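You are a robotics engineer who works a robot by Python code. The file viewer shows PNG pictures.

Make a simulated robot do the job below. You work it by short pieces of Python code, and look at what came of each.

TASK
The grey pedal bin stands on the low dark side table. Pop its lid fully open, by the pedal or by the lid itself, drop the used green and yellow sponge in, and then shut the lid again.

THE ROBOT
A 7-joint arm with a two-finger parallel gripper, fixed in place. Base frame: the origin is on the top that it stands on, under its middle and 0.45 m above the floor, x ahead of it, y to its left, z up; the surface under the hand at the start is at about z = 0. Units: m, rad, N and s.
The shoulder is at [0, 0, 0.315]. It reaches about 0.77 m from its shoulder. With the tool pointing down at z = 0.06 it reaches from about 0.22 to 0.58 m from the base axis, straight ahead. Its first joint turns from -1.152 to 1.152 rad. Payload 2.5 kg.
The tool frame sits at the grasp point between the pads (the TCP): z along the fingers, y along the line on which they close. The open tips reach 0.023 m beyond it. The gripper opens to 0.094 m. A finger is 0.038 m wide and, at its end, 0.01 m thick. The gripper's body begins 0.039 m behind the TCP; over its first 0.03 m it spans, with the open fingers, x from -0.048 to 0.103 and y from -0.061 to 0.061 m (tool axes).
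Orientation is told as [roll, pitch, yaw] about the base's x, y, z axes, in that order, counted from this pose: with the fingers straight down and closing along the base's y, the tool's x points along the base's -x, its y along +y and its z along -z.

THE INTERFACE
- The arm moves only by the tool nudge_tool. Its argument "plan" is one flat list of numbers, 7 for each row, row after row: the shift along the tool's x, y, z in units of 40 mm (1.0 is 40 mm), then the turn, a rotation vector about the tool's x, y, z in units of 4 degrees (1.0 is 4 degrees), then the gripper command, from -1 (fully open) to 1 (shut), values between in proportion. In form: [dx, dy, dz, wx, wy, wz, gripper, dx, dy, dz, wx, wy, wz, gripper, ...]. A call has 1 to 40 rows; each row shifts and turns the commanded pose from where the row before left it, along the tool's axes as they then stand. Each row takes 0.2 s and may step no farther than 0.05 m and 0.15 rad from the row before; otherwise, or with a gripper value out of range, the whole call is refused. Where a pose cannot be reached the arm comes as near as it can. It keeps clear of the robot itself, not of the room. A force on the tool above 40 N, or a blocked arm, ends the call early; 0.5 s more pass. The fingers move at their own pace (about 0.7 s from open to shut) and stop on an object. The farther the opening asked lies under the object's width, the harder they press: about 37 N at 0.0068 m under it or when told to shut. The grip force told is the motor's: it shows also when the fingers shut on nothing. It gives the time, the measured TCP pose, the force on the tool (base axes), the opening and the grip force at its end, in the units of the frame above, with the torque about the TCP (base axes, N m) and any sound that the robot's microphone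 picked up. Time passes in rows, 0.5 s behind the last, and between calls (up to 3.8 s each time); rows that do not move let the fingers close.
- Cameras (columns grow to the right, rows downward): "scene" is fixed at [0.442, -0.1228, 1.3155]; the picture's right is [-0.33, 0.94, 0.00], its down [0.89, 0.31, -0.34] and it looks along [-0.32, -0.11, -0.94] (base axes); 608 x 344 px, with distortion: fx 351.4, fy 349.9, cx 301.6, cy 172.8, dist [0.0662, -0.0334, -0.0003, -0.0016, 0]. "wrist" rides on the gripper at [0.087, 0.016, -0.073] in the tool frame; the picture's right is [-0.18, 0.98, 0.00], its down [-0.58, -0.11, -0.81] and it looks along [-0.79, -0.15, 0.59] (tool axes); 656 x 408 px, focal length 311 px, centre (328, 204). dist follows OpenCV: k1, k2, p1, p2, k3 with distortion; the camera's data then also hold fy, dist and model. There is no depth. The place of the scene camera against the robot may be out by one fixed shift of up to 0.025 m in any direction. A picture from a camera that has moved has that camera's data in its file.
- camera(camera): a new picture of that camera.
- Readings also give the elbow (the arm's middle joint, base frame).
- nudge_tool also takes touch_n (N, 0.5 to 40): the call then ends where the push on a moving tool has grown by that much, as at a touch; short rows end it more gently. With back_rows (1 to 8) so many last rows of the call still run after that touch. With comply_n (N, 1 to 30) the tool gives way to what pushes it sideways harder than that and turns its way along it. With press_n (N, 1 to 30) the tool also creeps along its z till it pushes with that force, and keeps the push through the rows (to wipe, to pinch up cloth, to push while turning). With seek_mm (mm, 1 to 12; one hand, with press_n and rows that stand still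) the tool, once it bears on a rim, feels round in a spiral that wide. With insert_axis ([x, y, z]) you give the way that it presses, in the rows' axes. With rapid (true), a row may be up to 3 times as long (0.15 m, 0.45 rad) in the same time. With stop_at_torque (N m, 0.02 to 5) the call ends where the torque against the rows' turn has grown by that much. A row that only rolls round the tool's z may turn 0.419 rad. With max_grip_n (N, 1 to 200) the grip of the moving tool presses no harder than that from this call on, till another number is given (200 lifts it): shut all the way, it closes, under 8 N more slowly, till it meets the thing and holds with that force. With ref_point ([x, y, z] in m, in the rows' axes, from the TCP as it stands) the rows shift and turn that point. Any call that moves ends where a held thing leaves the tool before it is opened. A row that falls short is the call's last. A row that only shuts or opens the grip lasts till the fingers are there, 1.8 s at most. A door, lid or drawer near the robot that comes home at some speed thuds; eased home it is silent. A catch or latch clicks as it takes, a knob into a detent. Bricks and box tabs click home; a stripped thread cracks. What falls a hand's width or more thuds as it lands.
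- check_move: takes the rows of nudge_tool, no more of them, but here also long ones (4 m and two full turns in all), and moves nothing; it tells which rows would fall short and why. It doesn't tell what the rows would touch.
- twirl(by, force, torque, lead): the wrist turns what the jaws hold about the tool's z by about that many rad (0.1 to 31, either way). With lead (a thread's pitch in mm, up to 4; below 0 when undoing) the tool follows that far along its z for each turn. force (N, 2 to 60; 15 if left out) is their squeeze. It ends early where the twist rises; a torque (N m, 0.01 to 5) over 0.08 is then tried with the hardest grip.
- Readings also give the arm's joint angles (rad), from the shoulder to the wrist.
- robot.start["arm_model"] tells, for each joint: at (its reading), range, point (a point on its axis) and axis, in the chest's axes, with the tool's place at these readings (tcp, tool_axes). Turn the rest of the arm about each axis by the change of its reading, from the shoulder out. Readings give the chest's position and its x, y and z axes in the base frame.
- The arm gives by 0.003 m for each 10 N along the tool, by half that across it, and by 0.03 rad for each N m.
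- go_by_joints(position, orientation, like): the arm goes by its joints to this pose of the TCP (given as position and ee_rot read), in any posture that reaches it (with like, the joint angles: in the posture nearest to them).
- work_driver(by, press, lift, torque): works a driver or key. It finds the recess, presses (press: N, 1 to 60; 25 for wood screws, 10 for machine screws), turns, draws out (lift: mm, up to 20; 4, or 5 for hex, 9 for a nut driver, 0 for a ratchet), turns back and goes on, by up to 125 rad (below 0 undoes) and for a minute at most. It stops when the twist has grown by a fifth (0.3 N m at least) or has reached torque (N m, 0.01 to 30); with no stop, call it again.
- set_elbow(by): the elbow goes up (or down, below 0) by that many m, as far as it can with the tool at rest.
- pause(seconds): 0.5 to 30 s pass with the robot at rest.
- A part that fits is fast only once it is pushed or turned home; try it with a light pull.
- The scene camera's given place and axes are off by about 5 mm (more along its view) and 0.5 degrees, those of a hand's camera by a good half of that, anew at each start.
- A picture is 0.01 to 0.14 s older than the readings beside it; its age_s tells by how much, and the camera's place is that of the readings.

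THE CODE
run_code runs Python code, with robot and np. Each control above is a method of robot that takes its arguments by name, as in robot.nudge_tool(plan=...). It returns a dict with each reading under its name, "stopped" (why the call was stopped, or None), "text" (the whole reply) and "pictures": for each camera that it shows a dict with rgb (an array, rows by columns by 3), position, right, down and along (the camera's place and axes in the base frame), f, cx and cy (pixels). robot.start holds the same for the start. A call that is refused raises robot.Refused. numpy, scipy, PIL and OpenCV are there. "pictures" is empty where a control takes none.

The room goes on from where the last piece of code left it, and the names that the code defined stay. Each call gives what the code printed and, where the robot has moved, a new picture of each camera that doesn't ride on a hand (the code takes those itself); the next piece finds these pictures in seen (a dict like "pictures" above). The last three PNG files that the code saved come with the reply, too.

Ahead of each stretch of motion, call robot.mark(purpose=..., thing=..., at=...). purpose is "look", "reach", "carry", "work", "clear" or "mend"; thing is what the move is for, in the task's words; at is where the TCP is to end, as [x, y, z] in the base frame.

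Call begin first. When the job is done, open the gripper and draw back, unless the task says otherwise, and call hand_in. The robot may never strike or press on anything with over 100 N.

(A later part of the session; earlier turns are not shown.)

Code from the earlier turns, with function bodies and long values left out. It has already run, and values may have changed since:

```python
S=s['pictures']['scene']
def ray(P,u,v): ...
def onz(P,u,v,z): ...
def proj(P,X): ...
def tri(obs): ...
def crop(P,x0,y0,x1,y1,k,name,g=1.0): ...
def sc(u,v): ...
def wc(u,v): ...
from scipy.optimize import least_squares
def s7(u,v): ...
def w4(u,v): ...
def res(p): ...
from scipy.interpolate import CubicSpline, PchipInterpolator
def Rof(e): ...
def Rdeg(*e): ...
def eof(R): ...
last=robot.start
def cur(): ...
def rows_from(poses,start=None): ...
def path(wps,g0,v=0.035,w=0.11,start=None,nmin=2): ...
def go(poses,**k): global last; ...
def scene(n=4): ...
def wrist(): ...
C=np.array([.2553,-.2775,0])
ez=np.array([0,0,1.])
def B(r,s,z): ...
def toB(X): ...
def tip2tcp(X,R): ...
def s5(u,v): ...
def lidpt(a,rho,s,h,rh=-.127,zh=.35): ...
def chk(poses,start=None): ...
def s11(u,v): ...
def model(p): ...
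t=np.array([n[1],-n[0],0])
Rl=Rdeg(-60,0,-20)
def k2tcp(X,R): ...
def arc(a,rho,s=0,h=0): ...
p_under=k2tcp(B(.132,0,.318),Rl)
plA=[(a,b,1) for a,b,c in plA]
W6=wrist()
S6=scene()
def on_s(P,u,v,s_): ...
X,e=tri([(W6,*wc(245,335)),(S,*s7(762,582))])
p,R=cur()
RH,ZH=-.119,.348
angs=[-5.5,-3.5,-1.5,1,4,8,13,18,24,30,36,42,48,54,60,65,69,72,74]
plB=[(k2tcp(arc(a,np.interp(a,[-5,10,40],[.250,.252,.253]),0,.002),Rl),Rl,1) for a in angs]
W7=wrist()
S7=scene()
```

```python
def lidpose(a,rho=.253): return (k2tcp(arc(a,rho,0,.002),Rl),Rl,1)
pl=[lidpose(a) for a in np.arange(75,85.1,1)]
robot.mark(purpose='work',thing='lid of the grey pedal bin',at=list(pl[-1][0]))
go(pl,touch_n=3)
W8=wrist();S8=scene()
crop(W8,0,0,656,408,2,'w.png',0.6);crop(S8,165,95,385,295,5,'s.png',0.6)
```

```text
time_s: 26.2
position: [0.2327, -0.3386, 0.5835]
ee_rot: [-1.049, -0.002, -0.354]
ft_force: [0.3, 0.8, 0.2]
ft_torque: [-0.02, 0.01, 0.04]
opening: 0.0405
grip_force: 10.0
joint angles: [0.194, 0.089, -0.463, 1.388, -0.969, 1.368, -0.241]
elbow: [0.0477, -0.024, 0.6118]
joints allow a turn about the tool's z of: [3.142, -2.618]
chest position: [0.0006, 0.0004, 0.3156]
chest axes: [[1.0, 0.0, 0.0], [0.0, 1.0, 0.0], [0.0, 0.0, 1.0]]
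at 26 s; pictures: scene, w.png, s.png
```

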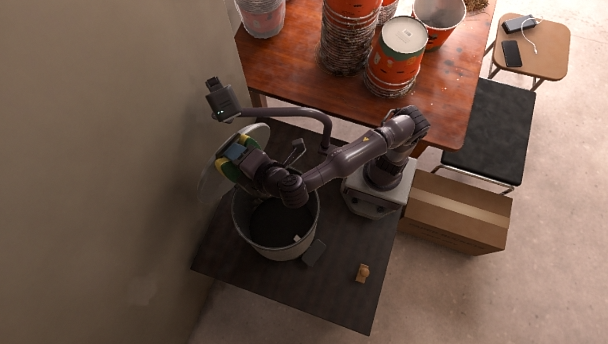

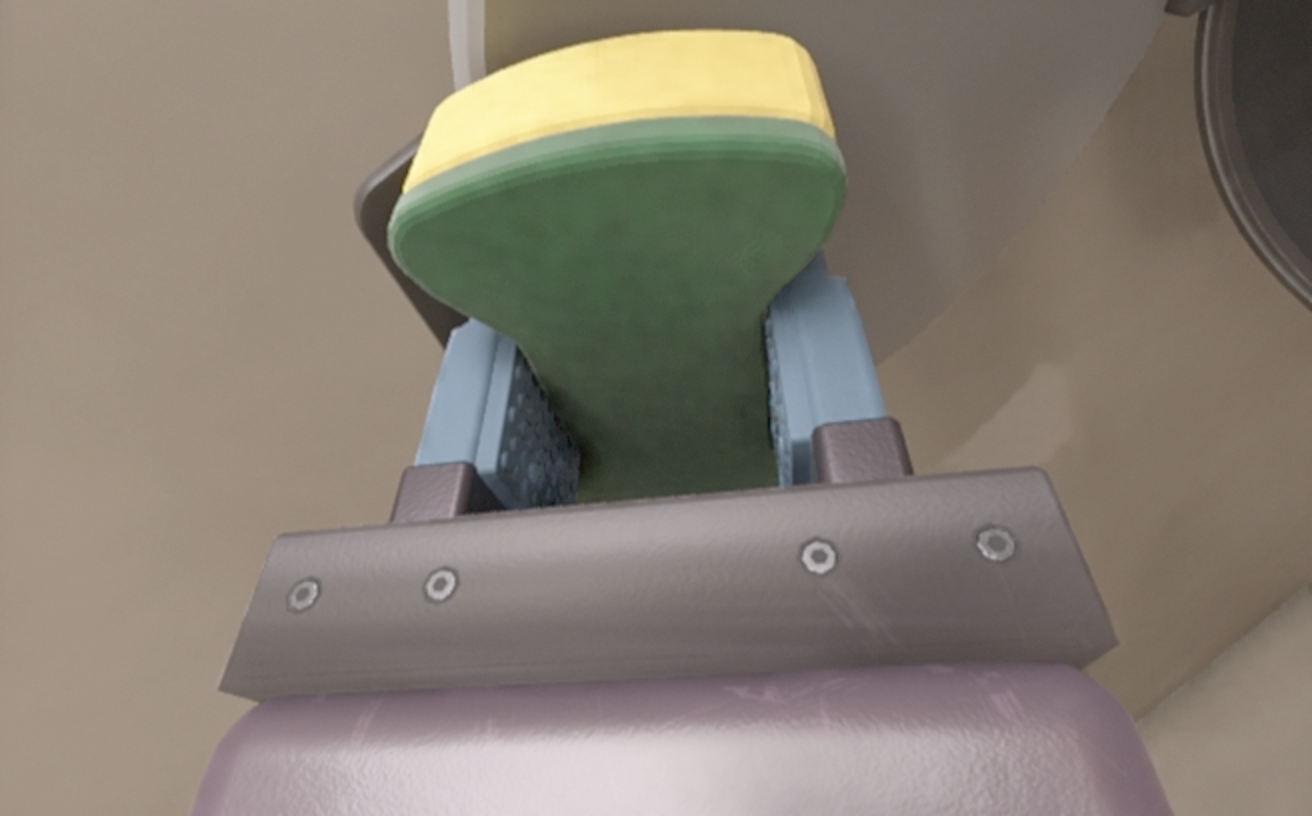

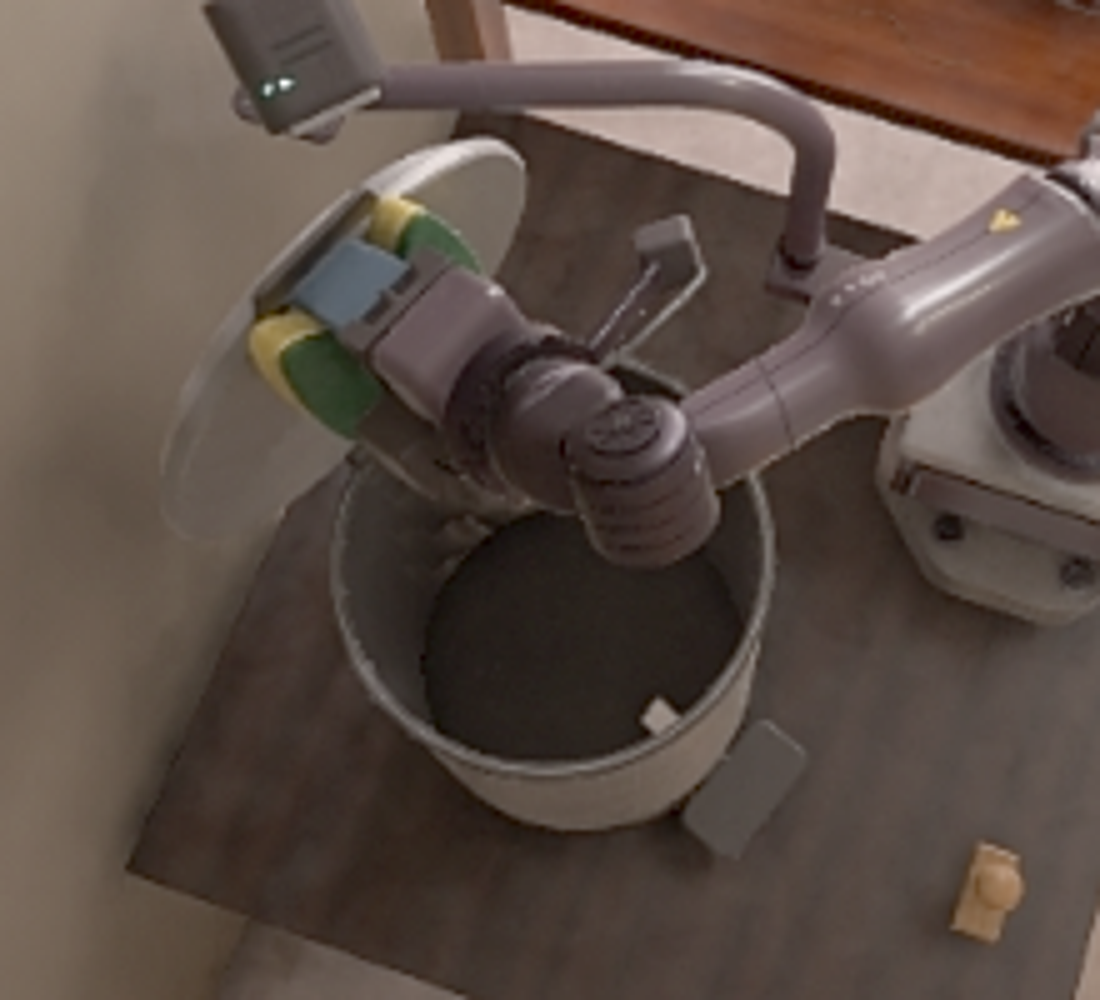

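```python
pl=[lidpose(a) for a in np.arange(86,94.1,1)]
robot.mark(purpose='work',thing='lid of the grey pedal bin',at=list(pl[-1][0]))
go(pl,touch_n=3)
W9=wrist();S9=scene()
crop(W9,0,0,656,408,2,'w.png',0.6);crop(S9,165,95,385,295,5,'s.png',0.6)
```

```text
time_s: 28.9
position: [0.22, -0.3753, 0.5863]
ee_rot: [-1.047, 0.008, -0.344]
ft_force: [0.3, 0.1, -1.0]
ft_torque: [0.0, 0.0, 0.03]
opening: 0.0403
grip_force: 10.3
joint angles: [0.279, 0.14, -0.508, 1.326, -0.902, 1.271, -0.339]
elbow: [0.0589, -0.0319, 0.608]
joints allow a turn about the tool's z of: [3.316, -2.618]
chest position: [0.0006, 0.0004, 0.3156]
chest axes: [[1.0, 0.0, 0.0], [0.0, 1.0, 0.0], [0.0, 0.0, 1.0]]
stopped in row 9: the force on the tool changed by as much as was asked; the commanded pose now lies on the row's line, as far along as the tool got
at 29 s; pictures: scene, w.png, s.png
```

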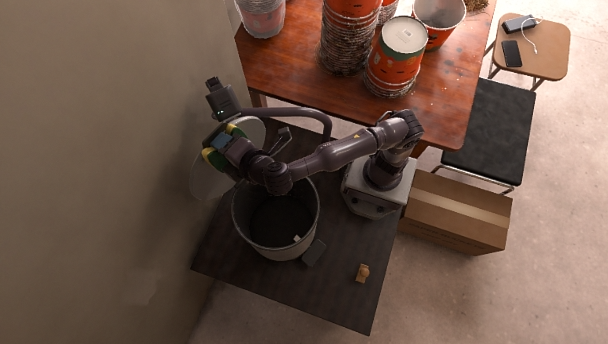

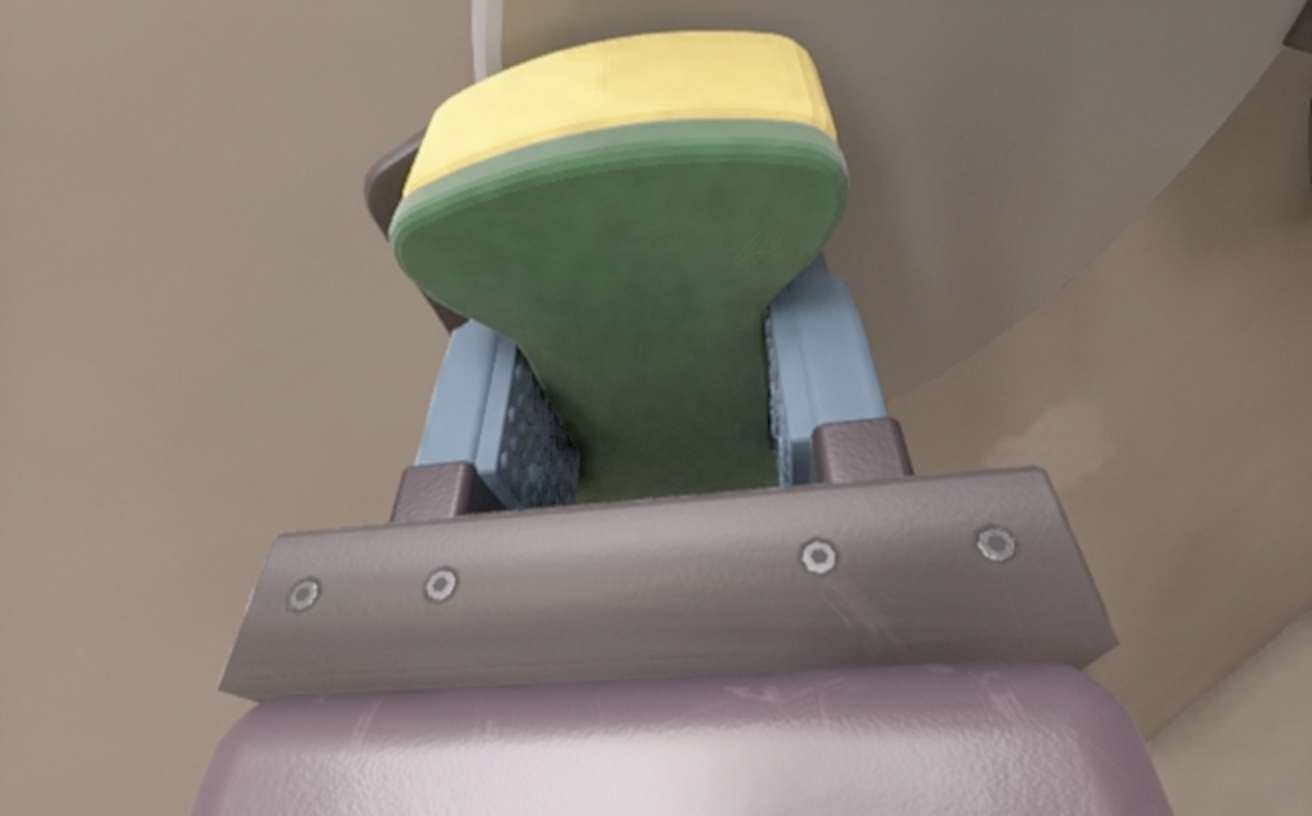

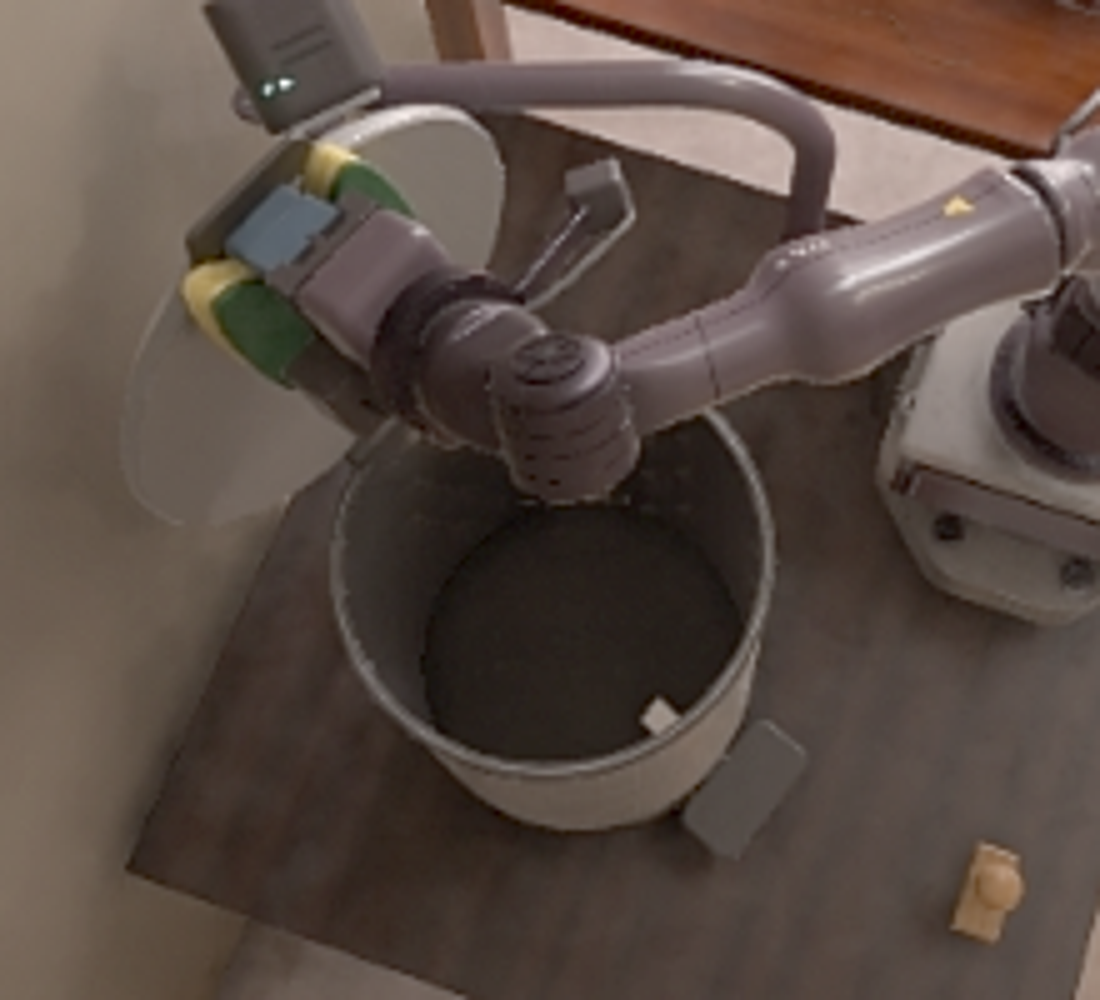

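```python
def polar(X):
    b=toB(X);return np.array([np.degrees(np.arctan2(b[2]-ZH,b[0]-RH)),np.hypot(b[2]-ZH,b[0]-RH),b[1]])
for P,q in ((W7,(358,200)),(W8,(355,207)),(W9,(365,188))):
    X=on_s(P,*wc(*q),-.033);print(toB(X),polar(X))
Rd=Rdeg(-38,0,-20);pd=B(.008,0,.372)
robot.mark(purpose='carry',thing='green and yellow sponge',at=list(pd))
go(path([(B(-.06,0,.562),Rdeg(-57,0,-20),1)],1,v=.025))
S10=scene()
reg=(slice(155,200),slice(186,215))
dif=np.abs(S10['rgb'][reg].astype(float)-S9['rgb'][reg]).mean();dif8=np.abs(S10['rgb'][reg].astype(float)-S8['rgb'][reg]).mean();print(dif,dif8)
W10=wrist();crop(W10,0,0,656,408,2,'w.png',0.6);crop(S10,165,95,385,295,5,'s.png',0.6)
```

```text
[-0.0521 -0.033   0.6062] [75.4635  0.2667 -0.033 ]
[-0.1054 -0.033   0.6159] [87.0928  0.2683 -0.033 ]
[-0.148  -0.033   0.6158] [96.1738  0.2694 -0.033 ]
time_s: 30.1
position: [0.2347, -0.3332, 0.5618]
ee_rot: [-0.996, -0.005, -0.351]
ft_force: [-0.2, 1.1, -0.4]
ft_torque: [0.0, 0.0, -0.02]
opening: 0.0403
grip_force: 9.8
joint angles: [0.192, 0.077, -0.456, 1.447, -0.929, 1.354, -0.206]
elbow: [0.0403, -0.0215, 0.6094]
joints allow a turn about the tool's z of: [3.142, -2.793]
chest position: [0.0006, 0.0004, 0.3156]
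chest axes: [[1.0, 0.0, 0.0], [0.0, 1.0, 0.0], [0.0, 0.0, 1.0]]
7.442401021711366 5.449808429118774
at 30 s; pictures: scene, w.png, s.png
```

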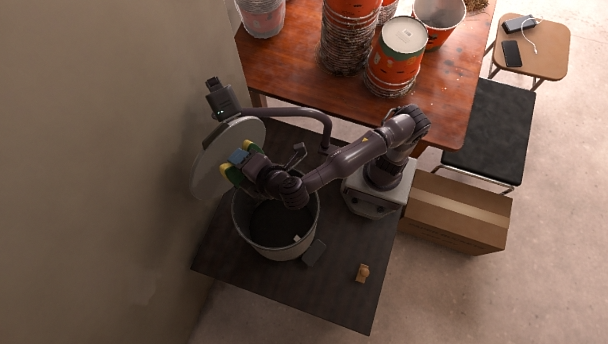

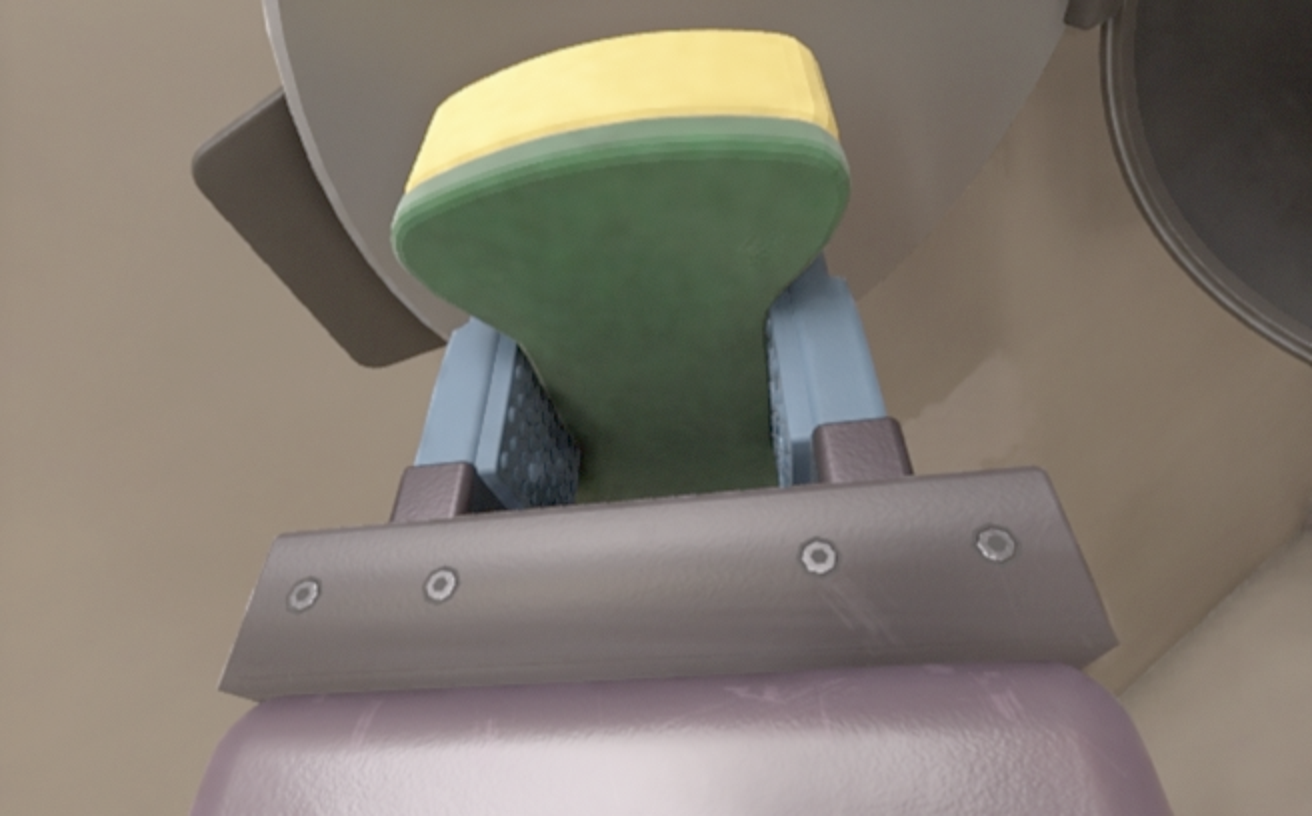

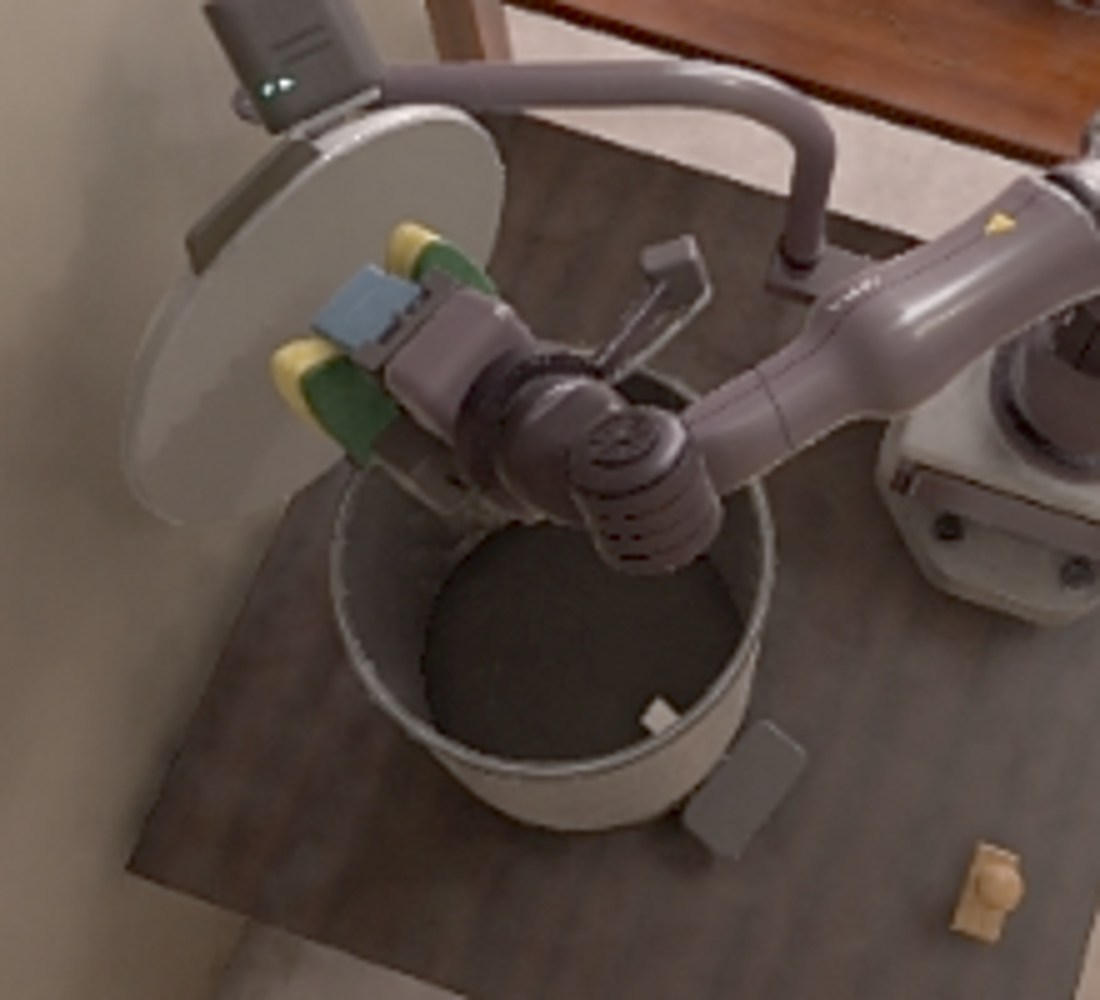

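```python
def s5b(u,v): return (165+(u+.5)/5-.5,95+(v+.5)/5-.5)
for a,b in (((186,164),(291,134)),((362,372),(183,243))):
    X,e=tri([(W10,*wc(*a)),(S10,*s5b(*b))]);print(toB(X),polar(X),e)
robot.mark(purpose='carry',thing='green and yellow sponge',at=list(pd))
go(path([(B(-.012,0,.47),Rdeg(-45,0,-20),1),(pd,Rd,1)],1,v=.03))
if last['stopped'] is None and np.linalg.norm(np.array(last['position'])-pd)<.01:
    robot.mark(purpose='clear',thing='green and yellow sponge',at=list(pd))
    last=robot.nudge_tool(plan=[0,0,0,0,0,0,-1]);print(last['text'])
W11=wrist();S11=scene();crop(W11,0,0,656,408,2,'w.png',0.6);crop(S11,165,95,385,295,5,'s.png',0.6)
```

```text
[-0.1506 -0.0301  0.6148] [96.7517  0.2687 -0.0301] [0.0027, 0.0027]
[-0.1493  0.0377  0.6164] [96.4485  0.2701  0.0377] [0.0025, 0.0025]
time_s: 32.3
position: [0.2595, -0.2688, 0.3718]
ee_rot: [-0.657, 0.004, -0.35]
ft_force: [-0.5, 0.0, -0.7]
ft_torque: [0.03, -0.04, -0.02]
opening: 0.0403
grip_force: 9.8
joint angles: [0.157, 0.11, -0.396, 1.909, -0.689, 1.096, 0.115]
elbow: [0.0537, -0.0164, 0.6096]
joints allow a turn about the tool's z of: [2.967, -3.142]
chest position: [0.0006, 0.0004, 0.3156]
chest axes: [[1.0, 0.0, 0.0], [0.0, 1.0, 0.0], [0.0, 0.0, 1.0]]
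time_s: 33.1
position: [0.2594, -0.2689, 0.372]
ee_rot: [-0.657, 0.002, -0.35]
ft_force: [-0.7, 0.4, 0.7]
mean force: [0.38, 0.28, 0.19]
ft_torque: [-0.02, -0.02, -0.01]
opening: 0.0937
grip_force: 0.0
joint angles: [0.157, 0.11, -0.398, 1.909, -0.688, 1.096, 0.115]
elbow: [0.0537, -0.0164, 0.6096]
joints allow a turn about the tool's z of: [2.967, -3.142]
chest position: [0.0006, 0.0004, 0.3156]
chest axes: [[1.0, 0.0, 0.0], [0.0, 1.0, 0.0], [0.0, 0.0, 1.0]]
heard: thud
at 34 s; pictures: scene, w.png, s.png
```

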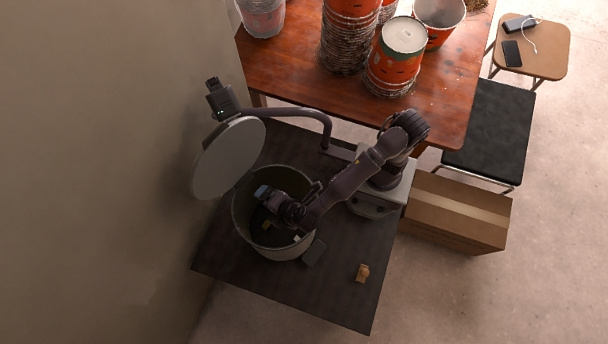

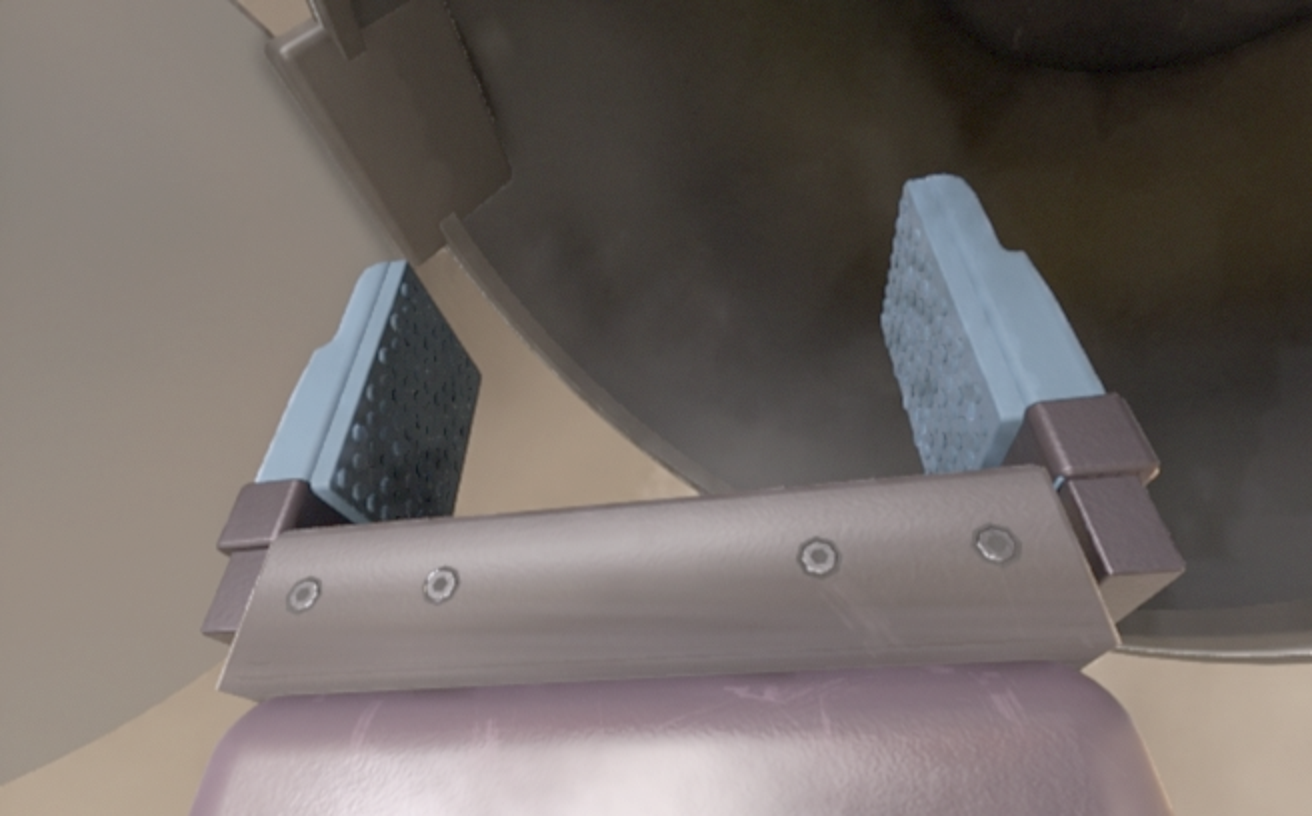

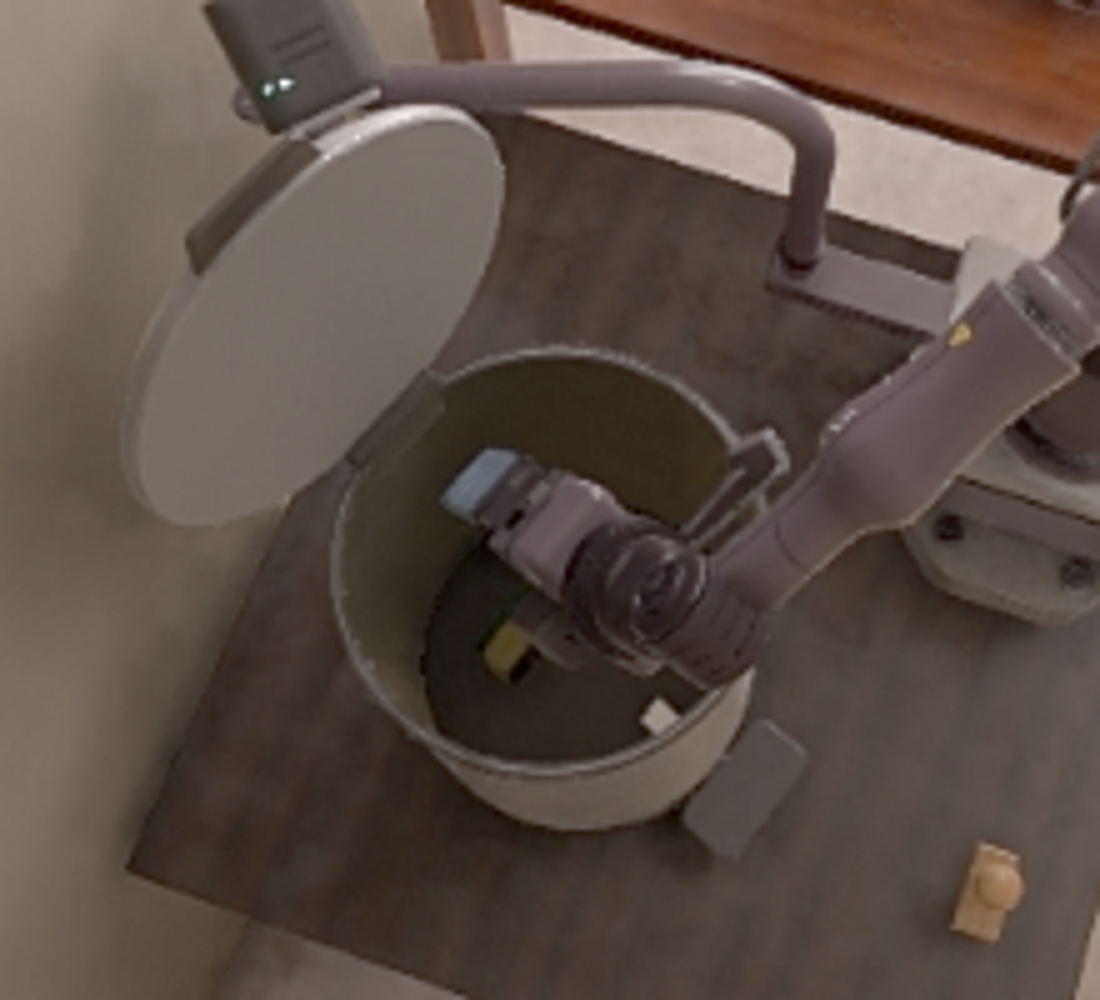

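```python
pts=np.array([[.148,.352],[-.0521,.6062],[-.1054,.6159],[-.149,.6157]])
f=least_squares(lambda p:np.linalg.norm(pts-p[:2],axis=1)-p[2],[-.12,.35,.27]);print(f.x,f.fun)
for p in [(272,45),(325,28),(443,2)]: print(toB(on_s(W11,*wc(*p),-.03)))
OP=.05;gO=1-2*OP/.094
K2=np.array([0,OP/2,.023])
def th(a): return float(PchipInterpolator([-5,20,60,97],[76,66,43,38])(a))
def shutpose(a):
    T=th(a);R=Rdeg(-T,0,-20);phi=np.radians(a+T-90)
    rho=min(.2535,.257-OP*np.sin(phi))
    return (arc(a,rho,.004,0)-R@K2,R,gO)
Rt=Rdeg(-38,0,-20);E=B(-.1495,.004,.6155)
ph=E-Rt@np.array([0,-.017,.002]);print('hook',toB(ph),polar(ph+Rt@K2),polar(ph+Rt@[0,-OP/2,.023]))
ppre=ph-.034*Rt[:,2]
plC=path([(B(-.02,0,.5),Rt,-.5),(B(-.085,.003,.625),Rt,gO),(ppre,Rt,gO)],-1,v=.032)
angs=[91,89,86.5,83.5,80,76,71.5,66.5,61,55,49,43,37,31,25,20,15.5,11.5,8,5.5,3.5,2,.8,-.3,-1.3,-2.3]
plD=[shutpose(a) for a in angs]
print(len(plC),chk(plC+[(ph,Rt,gO)]+plD[::2]))
for q,R,g in plC:
    o_=(1-g)*.047;print(toB(q),toB(q+R@[0,-o_/2-.01,.023]),toB(q+R@[0,-o_/2,.023]))
print(toB(plD[0][0]))
```

```text
[-0.127   0.3415  0.2752] [ 0.     -0.0001  0.0001 -0.0001]
[-0.1404 -0.03    0.3477]
[-0.1311 -0.03    0.3355]
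[-0.1034 -0.03    0.314 ]
hook [-0.1349  0.004   0.6066] [92.6282  0.2253  0.004 ] [100.999    0.2607   0.004 ]
12 every row is in reach
[0.0082 0.0007 0.3825] [-0.0502  0.0007  0.3986] [-0.0423  0.0007  0.3925]
[0.0047 0.0004 0.4048] [-0.0521  0.0004  0.4198] [-0.0442  0.0004  0.4137]
[-0.0013  0.0002  0.4341] [-0.0561  0.0001  0.4475] [-0.0482  0.0001  0.4414]
[-0.0087  0.      0.4628] [-0.0613  0.      0.4747] [-0.0535  0.      0.4685]
[-0.0171  0.      0.4909] [-0.0676  0.      0.5011] [-0.0597  0.      0.495 ]
[-0.0263  0.0001  0.5194] [-0.075   0.0001  0.5283] [-0.0671  0.0001  0.5221]
[-0.0371  0.0005  0.5505] [-0.0841  0.0005  0.558 ] [-0.0762  0.0005  0.5519]
[-0.0499  0.0012  0.5807] [-0.0952  0.0012  0.5869] [-0.0873  0.0012  0.5807]
[-0.0652  0.0021  0.6064] [-0.1088  0.0021  0.6113] [-0.1009  0.0021  0.6051]
[-0.0834  0.0029  0.624 ] [-0.1252  0.0029  0.6276] [-0.1174  0.0029  0.6214]
[-0.1029  0.0036  0.6312] [-0.1447  0.0036  0.6347] [-0.1368  0.0036  0.6285]
[-0.1139  0.004   0.6334] [-0.1557  0.004   0.6368] [-0.1478  0.004   0.6307]
[-0.1284  0.004   0.6069]
at 34 s; pictures: scene
```

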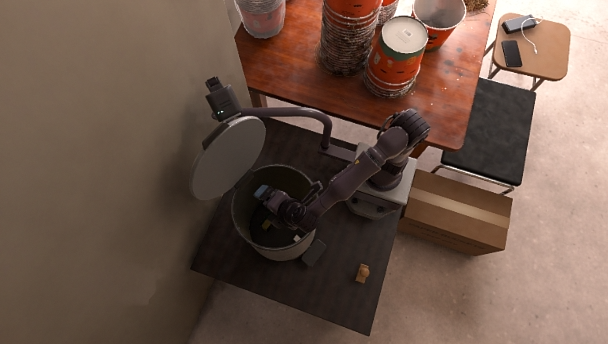

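```python
robot.mark(purpose='reach',thing='lid of the grey pedal bin',at=list(ph))
go(plC+[(ppre+(ph-ppre)*k,Rt,gO) for k in (.3,.62,.87,1)])
W12=wrist();S12=scene();crop(W12,0,0,656,408,2,'w.png',0.6);crop(S12,165,95,385,295,5,'s.png',0.6)
```

```text
time_s: 37.1
position: [0.2115, -0.4053, 0.6079]
ee_rot: [-0.664, 0.003, -0.351]
ft_force: [0.6, 0.7, 0.3]
ft_torque: [0.01, 0.0, -0.03]
opening: 0.0521
grip_force: 0.1
joint angles: [0.642, 0.421, -0.506, 0.702, -0.288, 1.609, -0.792]
elbow: [0.1074, -0.097, 0.5781]
joints allow a turn about the tool's z of: [4.014, -2.269]
chest position: [0.0006, 0.0004, 0.3156]
chest axes: [[1.0, 0.0, 0.0], [0.0, 1.0, 0.0], [0.0, 0.0, 1.0]]
at 37 s; pictures: scene, w.png, s.png
```

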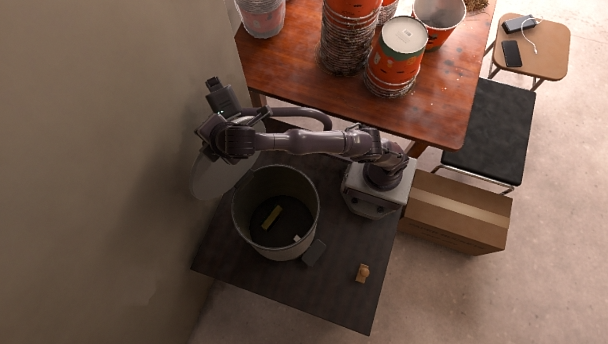

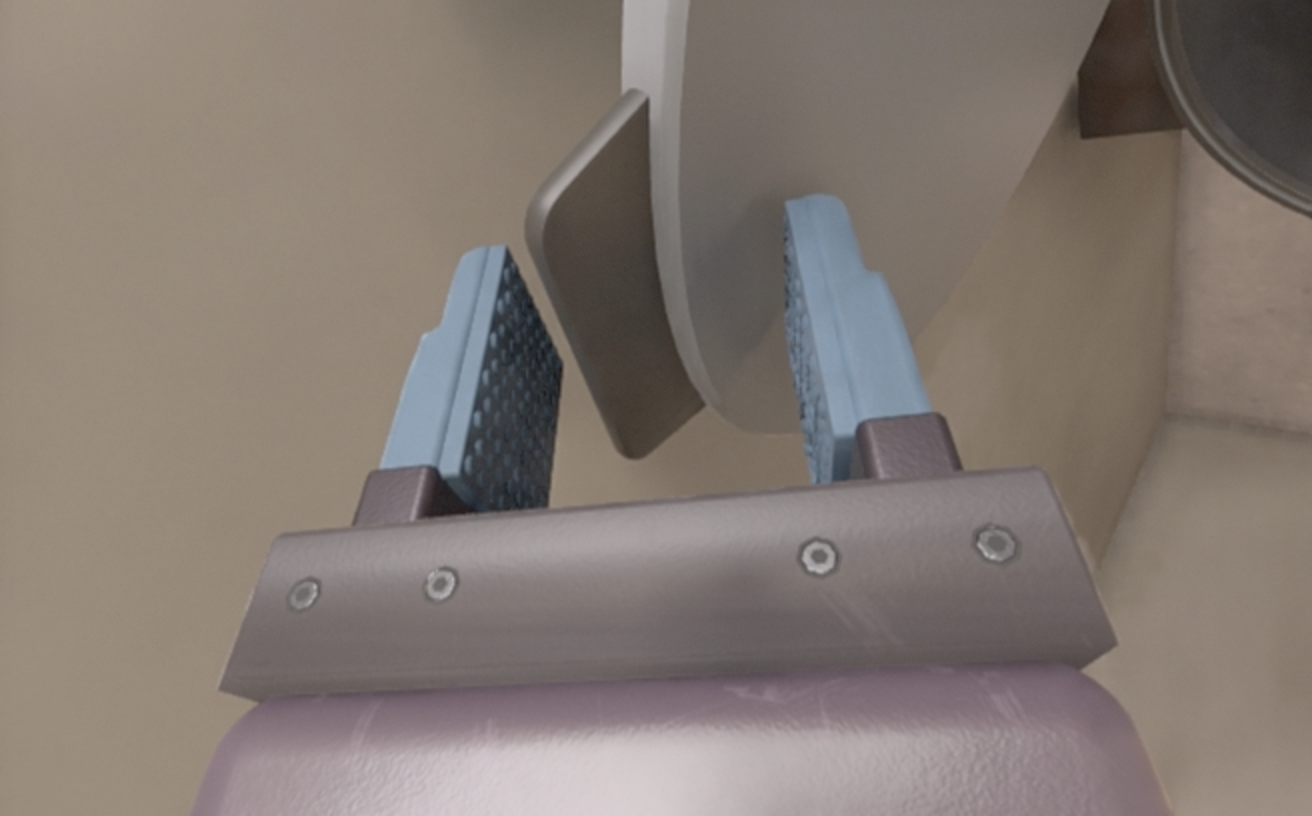

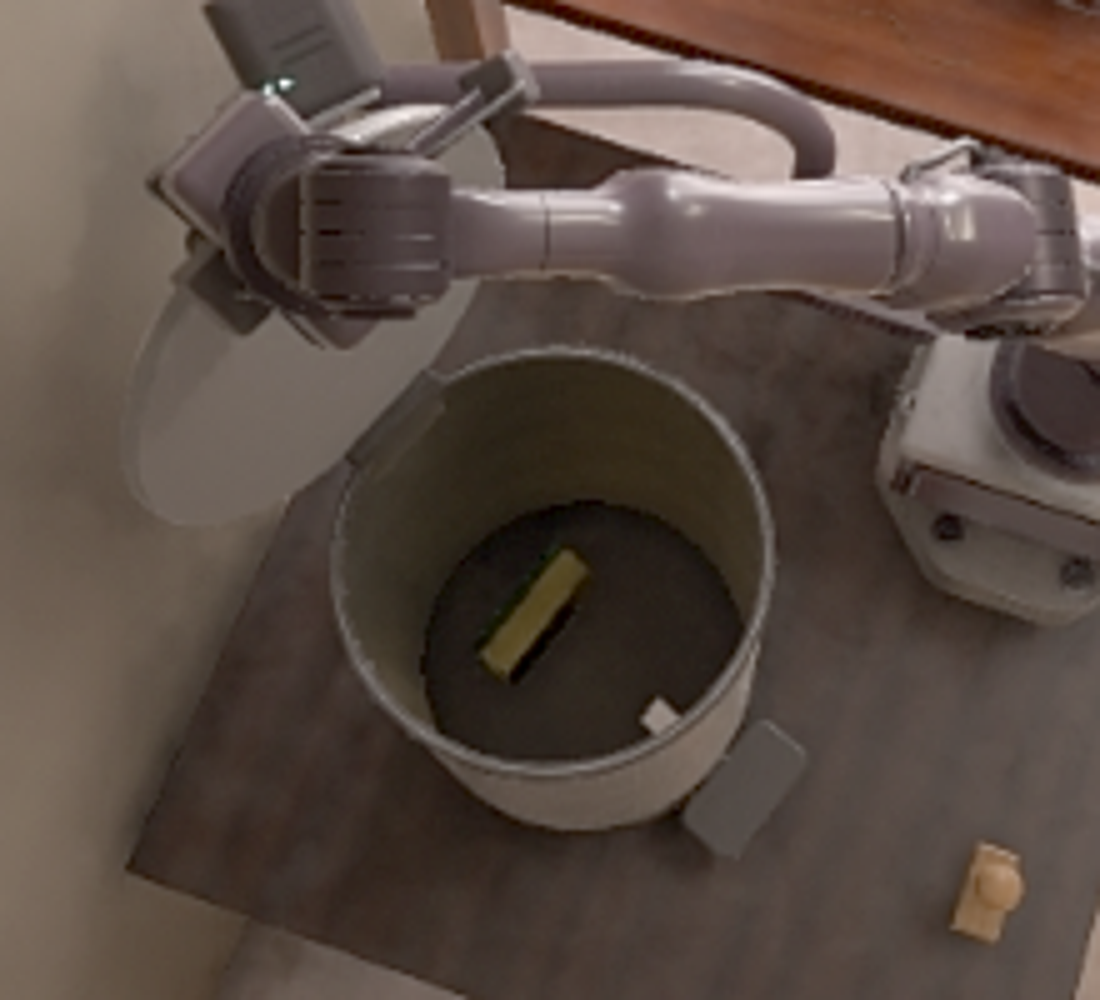

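```python
p,R=cur();X=on_s(W12,*wc(533,228),-.031);e_=R.T@(X-p);print(toB(X),e_)
def shutpose(a):
    T=th(a);R=Rdeg(-T,0,-20);phi=np.radians(a+T-90)
    rho=min(np.interp(a,[0,25],[.254,.252]),.254-OP*np.sin(phi))
    return (arc(a,rho,.004,0)-R@K2,R,gO)
plD=[shutpose(a) for a in angs]
if e_[2]<.012:
    robot.mark(purpose='work',thing='lid of the grey pedal bin',at=list(plD[-1][0]))
    go(plD)
    W13=wrist();S13=scene();crop(W13,0,0,656,408,2,'w.png',0.6);crop(S13,165,95,385,295,5,'s.png',0.6)
```

```text
[-0.1469 -0.031   0.6144] [ 0.0335 -0.0133  0.0023]
time_s: 42.7
position: [0.3111, -0.1395, 0.366]
ee_rot: [-1.317, 0.0, -0.349]
ft_force: [0.4, -0.6, 0.5]
ft_torque: [0.0, 0.0, -0.01]
opening: 0.0521
grip_force: 0.1
joint angles: [-0.215, 0.347, -0.195, 1.958, -1.079, 1.632, 0.78]
elbow: [0.1239, 0.0215, 0.5882]
joints allow a turn about the tool's z of: [2.269, -3.84]
chest position: [0.0006, 0.0004, 0.3156]
chest axes: [[1.0, 0.0, 0.0], [0.0, 1.0, 0.0], [0.0, 0.0, 1.0]]
at 43 s; pictures: scene, w.png, s.png
```

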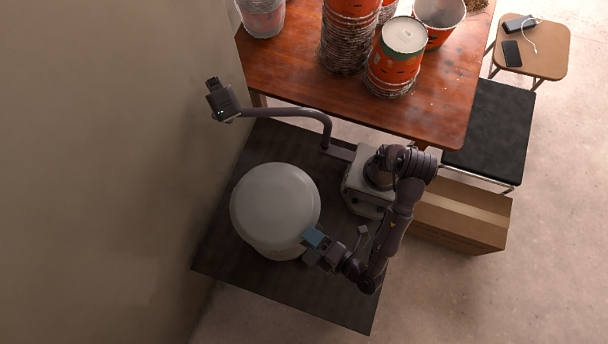

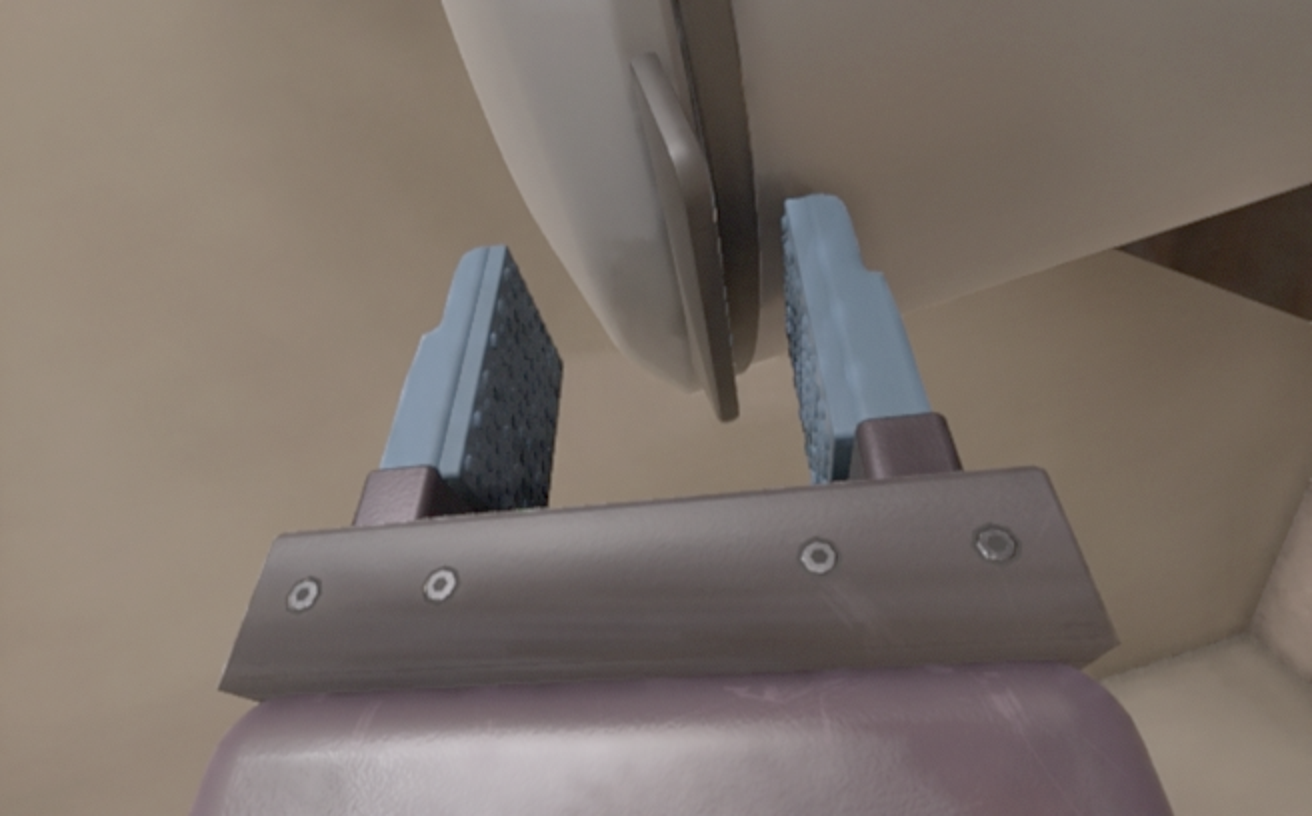

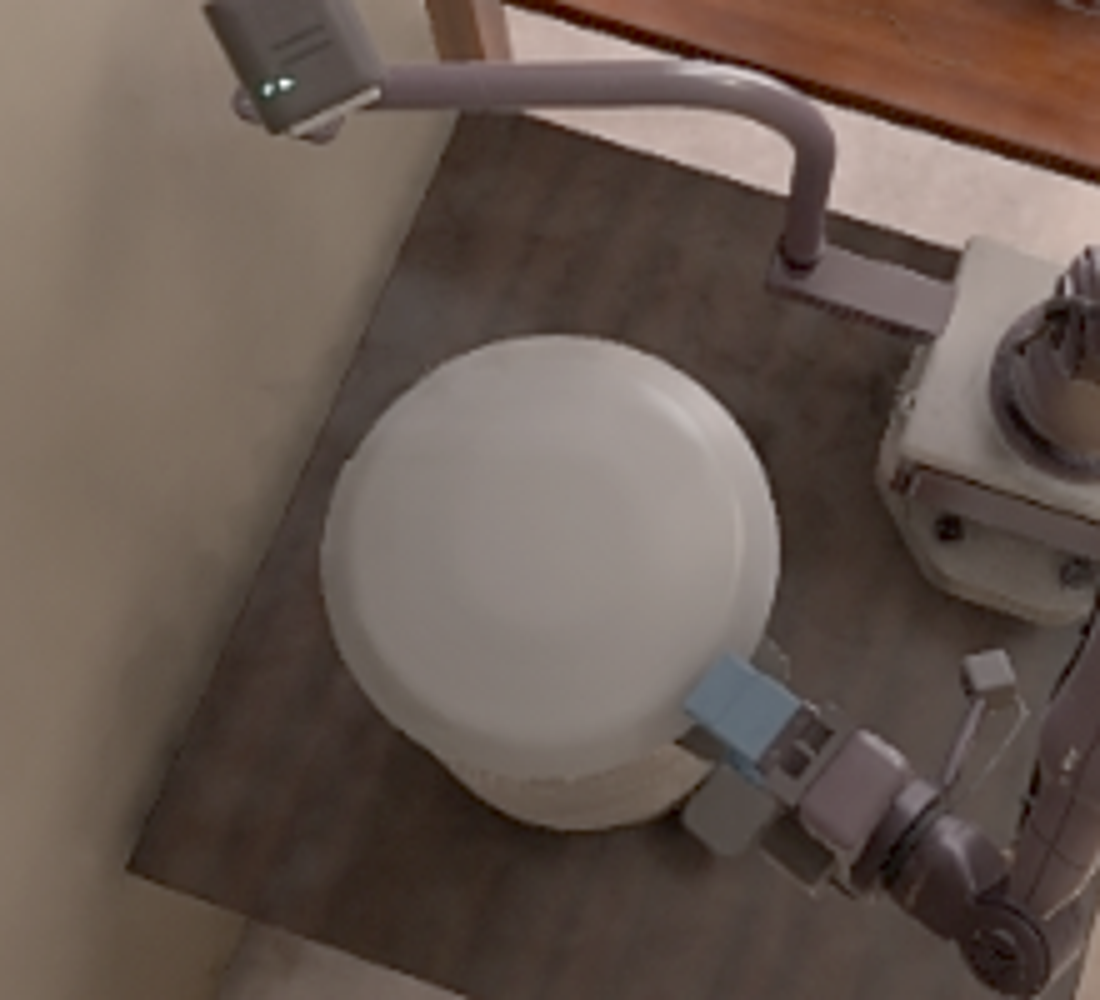

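```python
print('tab',toB(on_s(W13,*wc(685,160),-.035)))
p,R=cur();pe=p-.095*R[:,2]+.01*ez
robot.mark(purpose='clear',thing='lid of the grey pedal bin',at=list(pe))
go(path([(p-.04*R[:,2],R,-.5),(pe,Rdeg(-68,0,-20),-1)],gO,v=.022))
W14=wrist();S14=scene();crop(W14,0,0,656,408,2,'w.png',0.6)
a=np.hstack([S['rgb'][140:340,190:400],S14['rgb'][140:340,190:400]])
crop({'rgb':a},0,0,420,200,3,'s.png',.6)
```

```text
tab [ 0.1502 -0.035   0.3542]
time_s: 44.4
position: [0.3436, -0.0528, 0.402]
ee_rot: [-1.186, 0.001, -0.35]
ft_force: [0.1, 0.0, 0.1]
ft_torque: [0.02, -0.01, -0.02]
opening: 0.0919
grip_force: 0.0
joint angles: [-0.325, 0.365, -0.106, 1.707, -0.906, 1.822, 0.691]
elbow: [0.1258, 0.0399, 0.586]
joints allow a turn about the tool's z of: [2.443, -3.84]
chest position: [0.0006, 0.0004, 0.3156]
chest axes: [[1.0, 0.0, 0.0], [0.0, 1.0, 0.0], [0.0, 0.0, 1.0]]
at 44 s; pictures: scene, w.png, s.png
```

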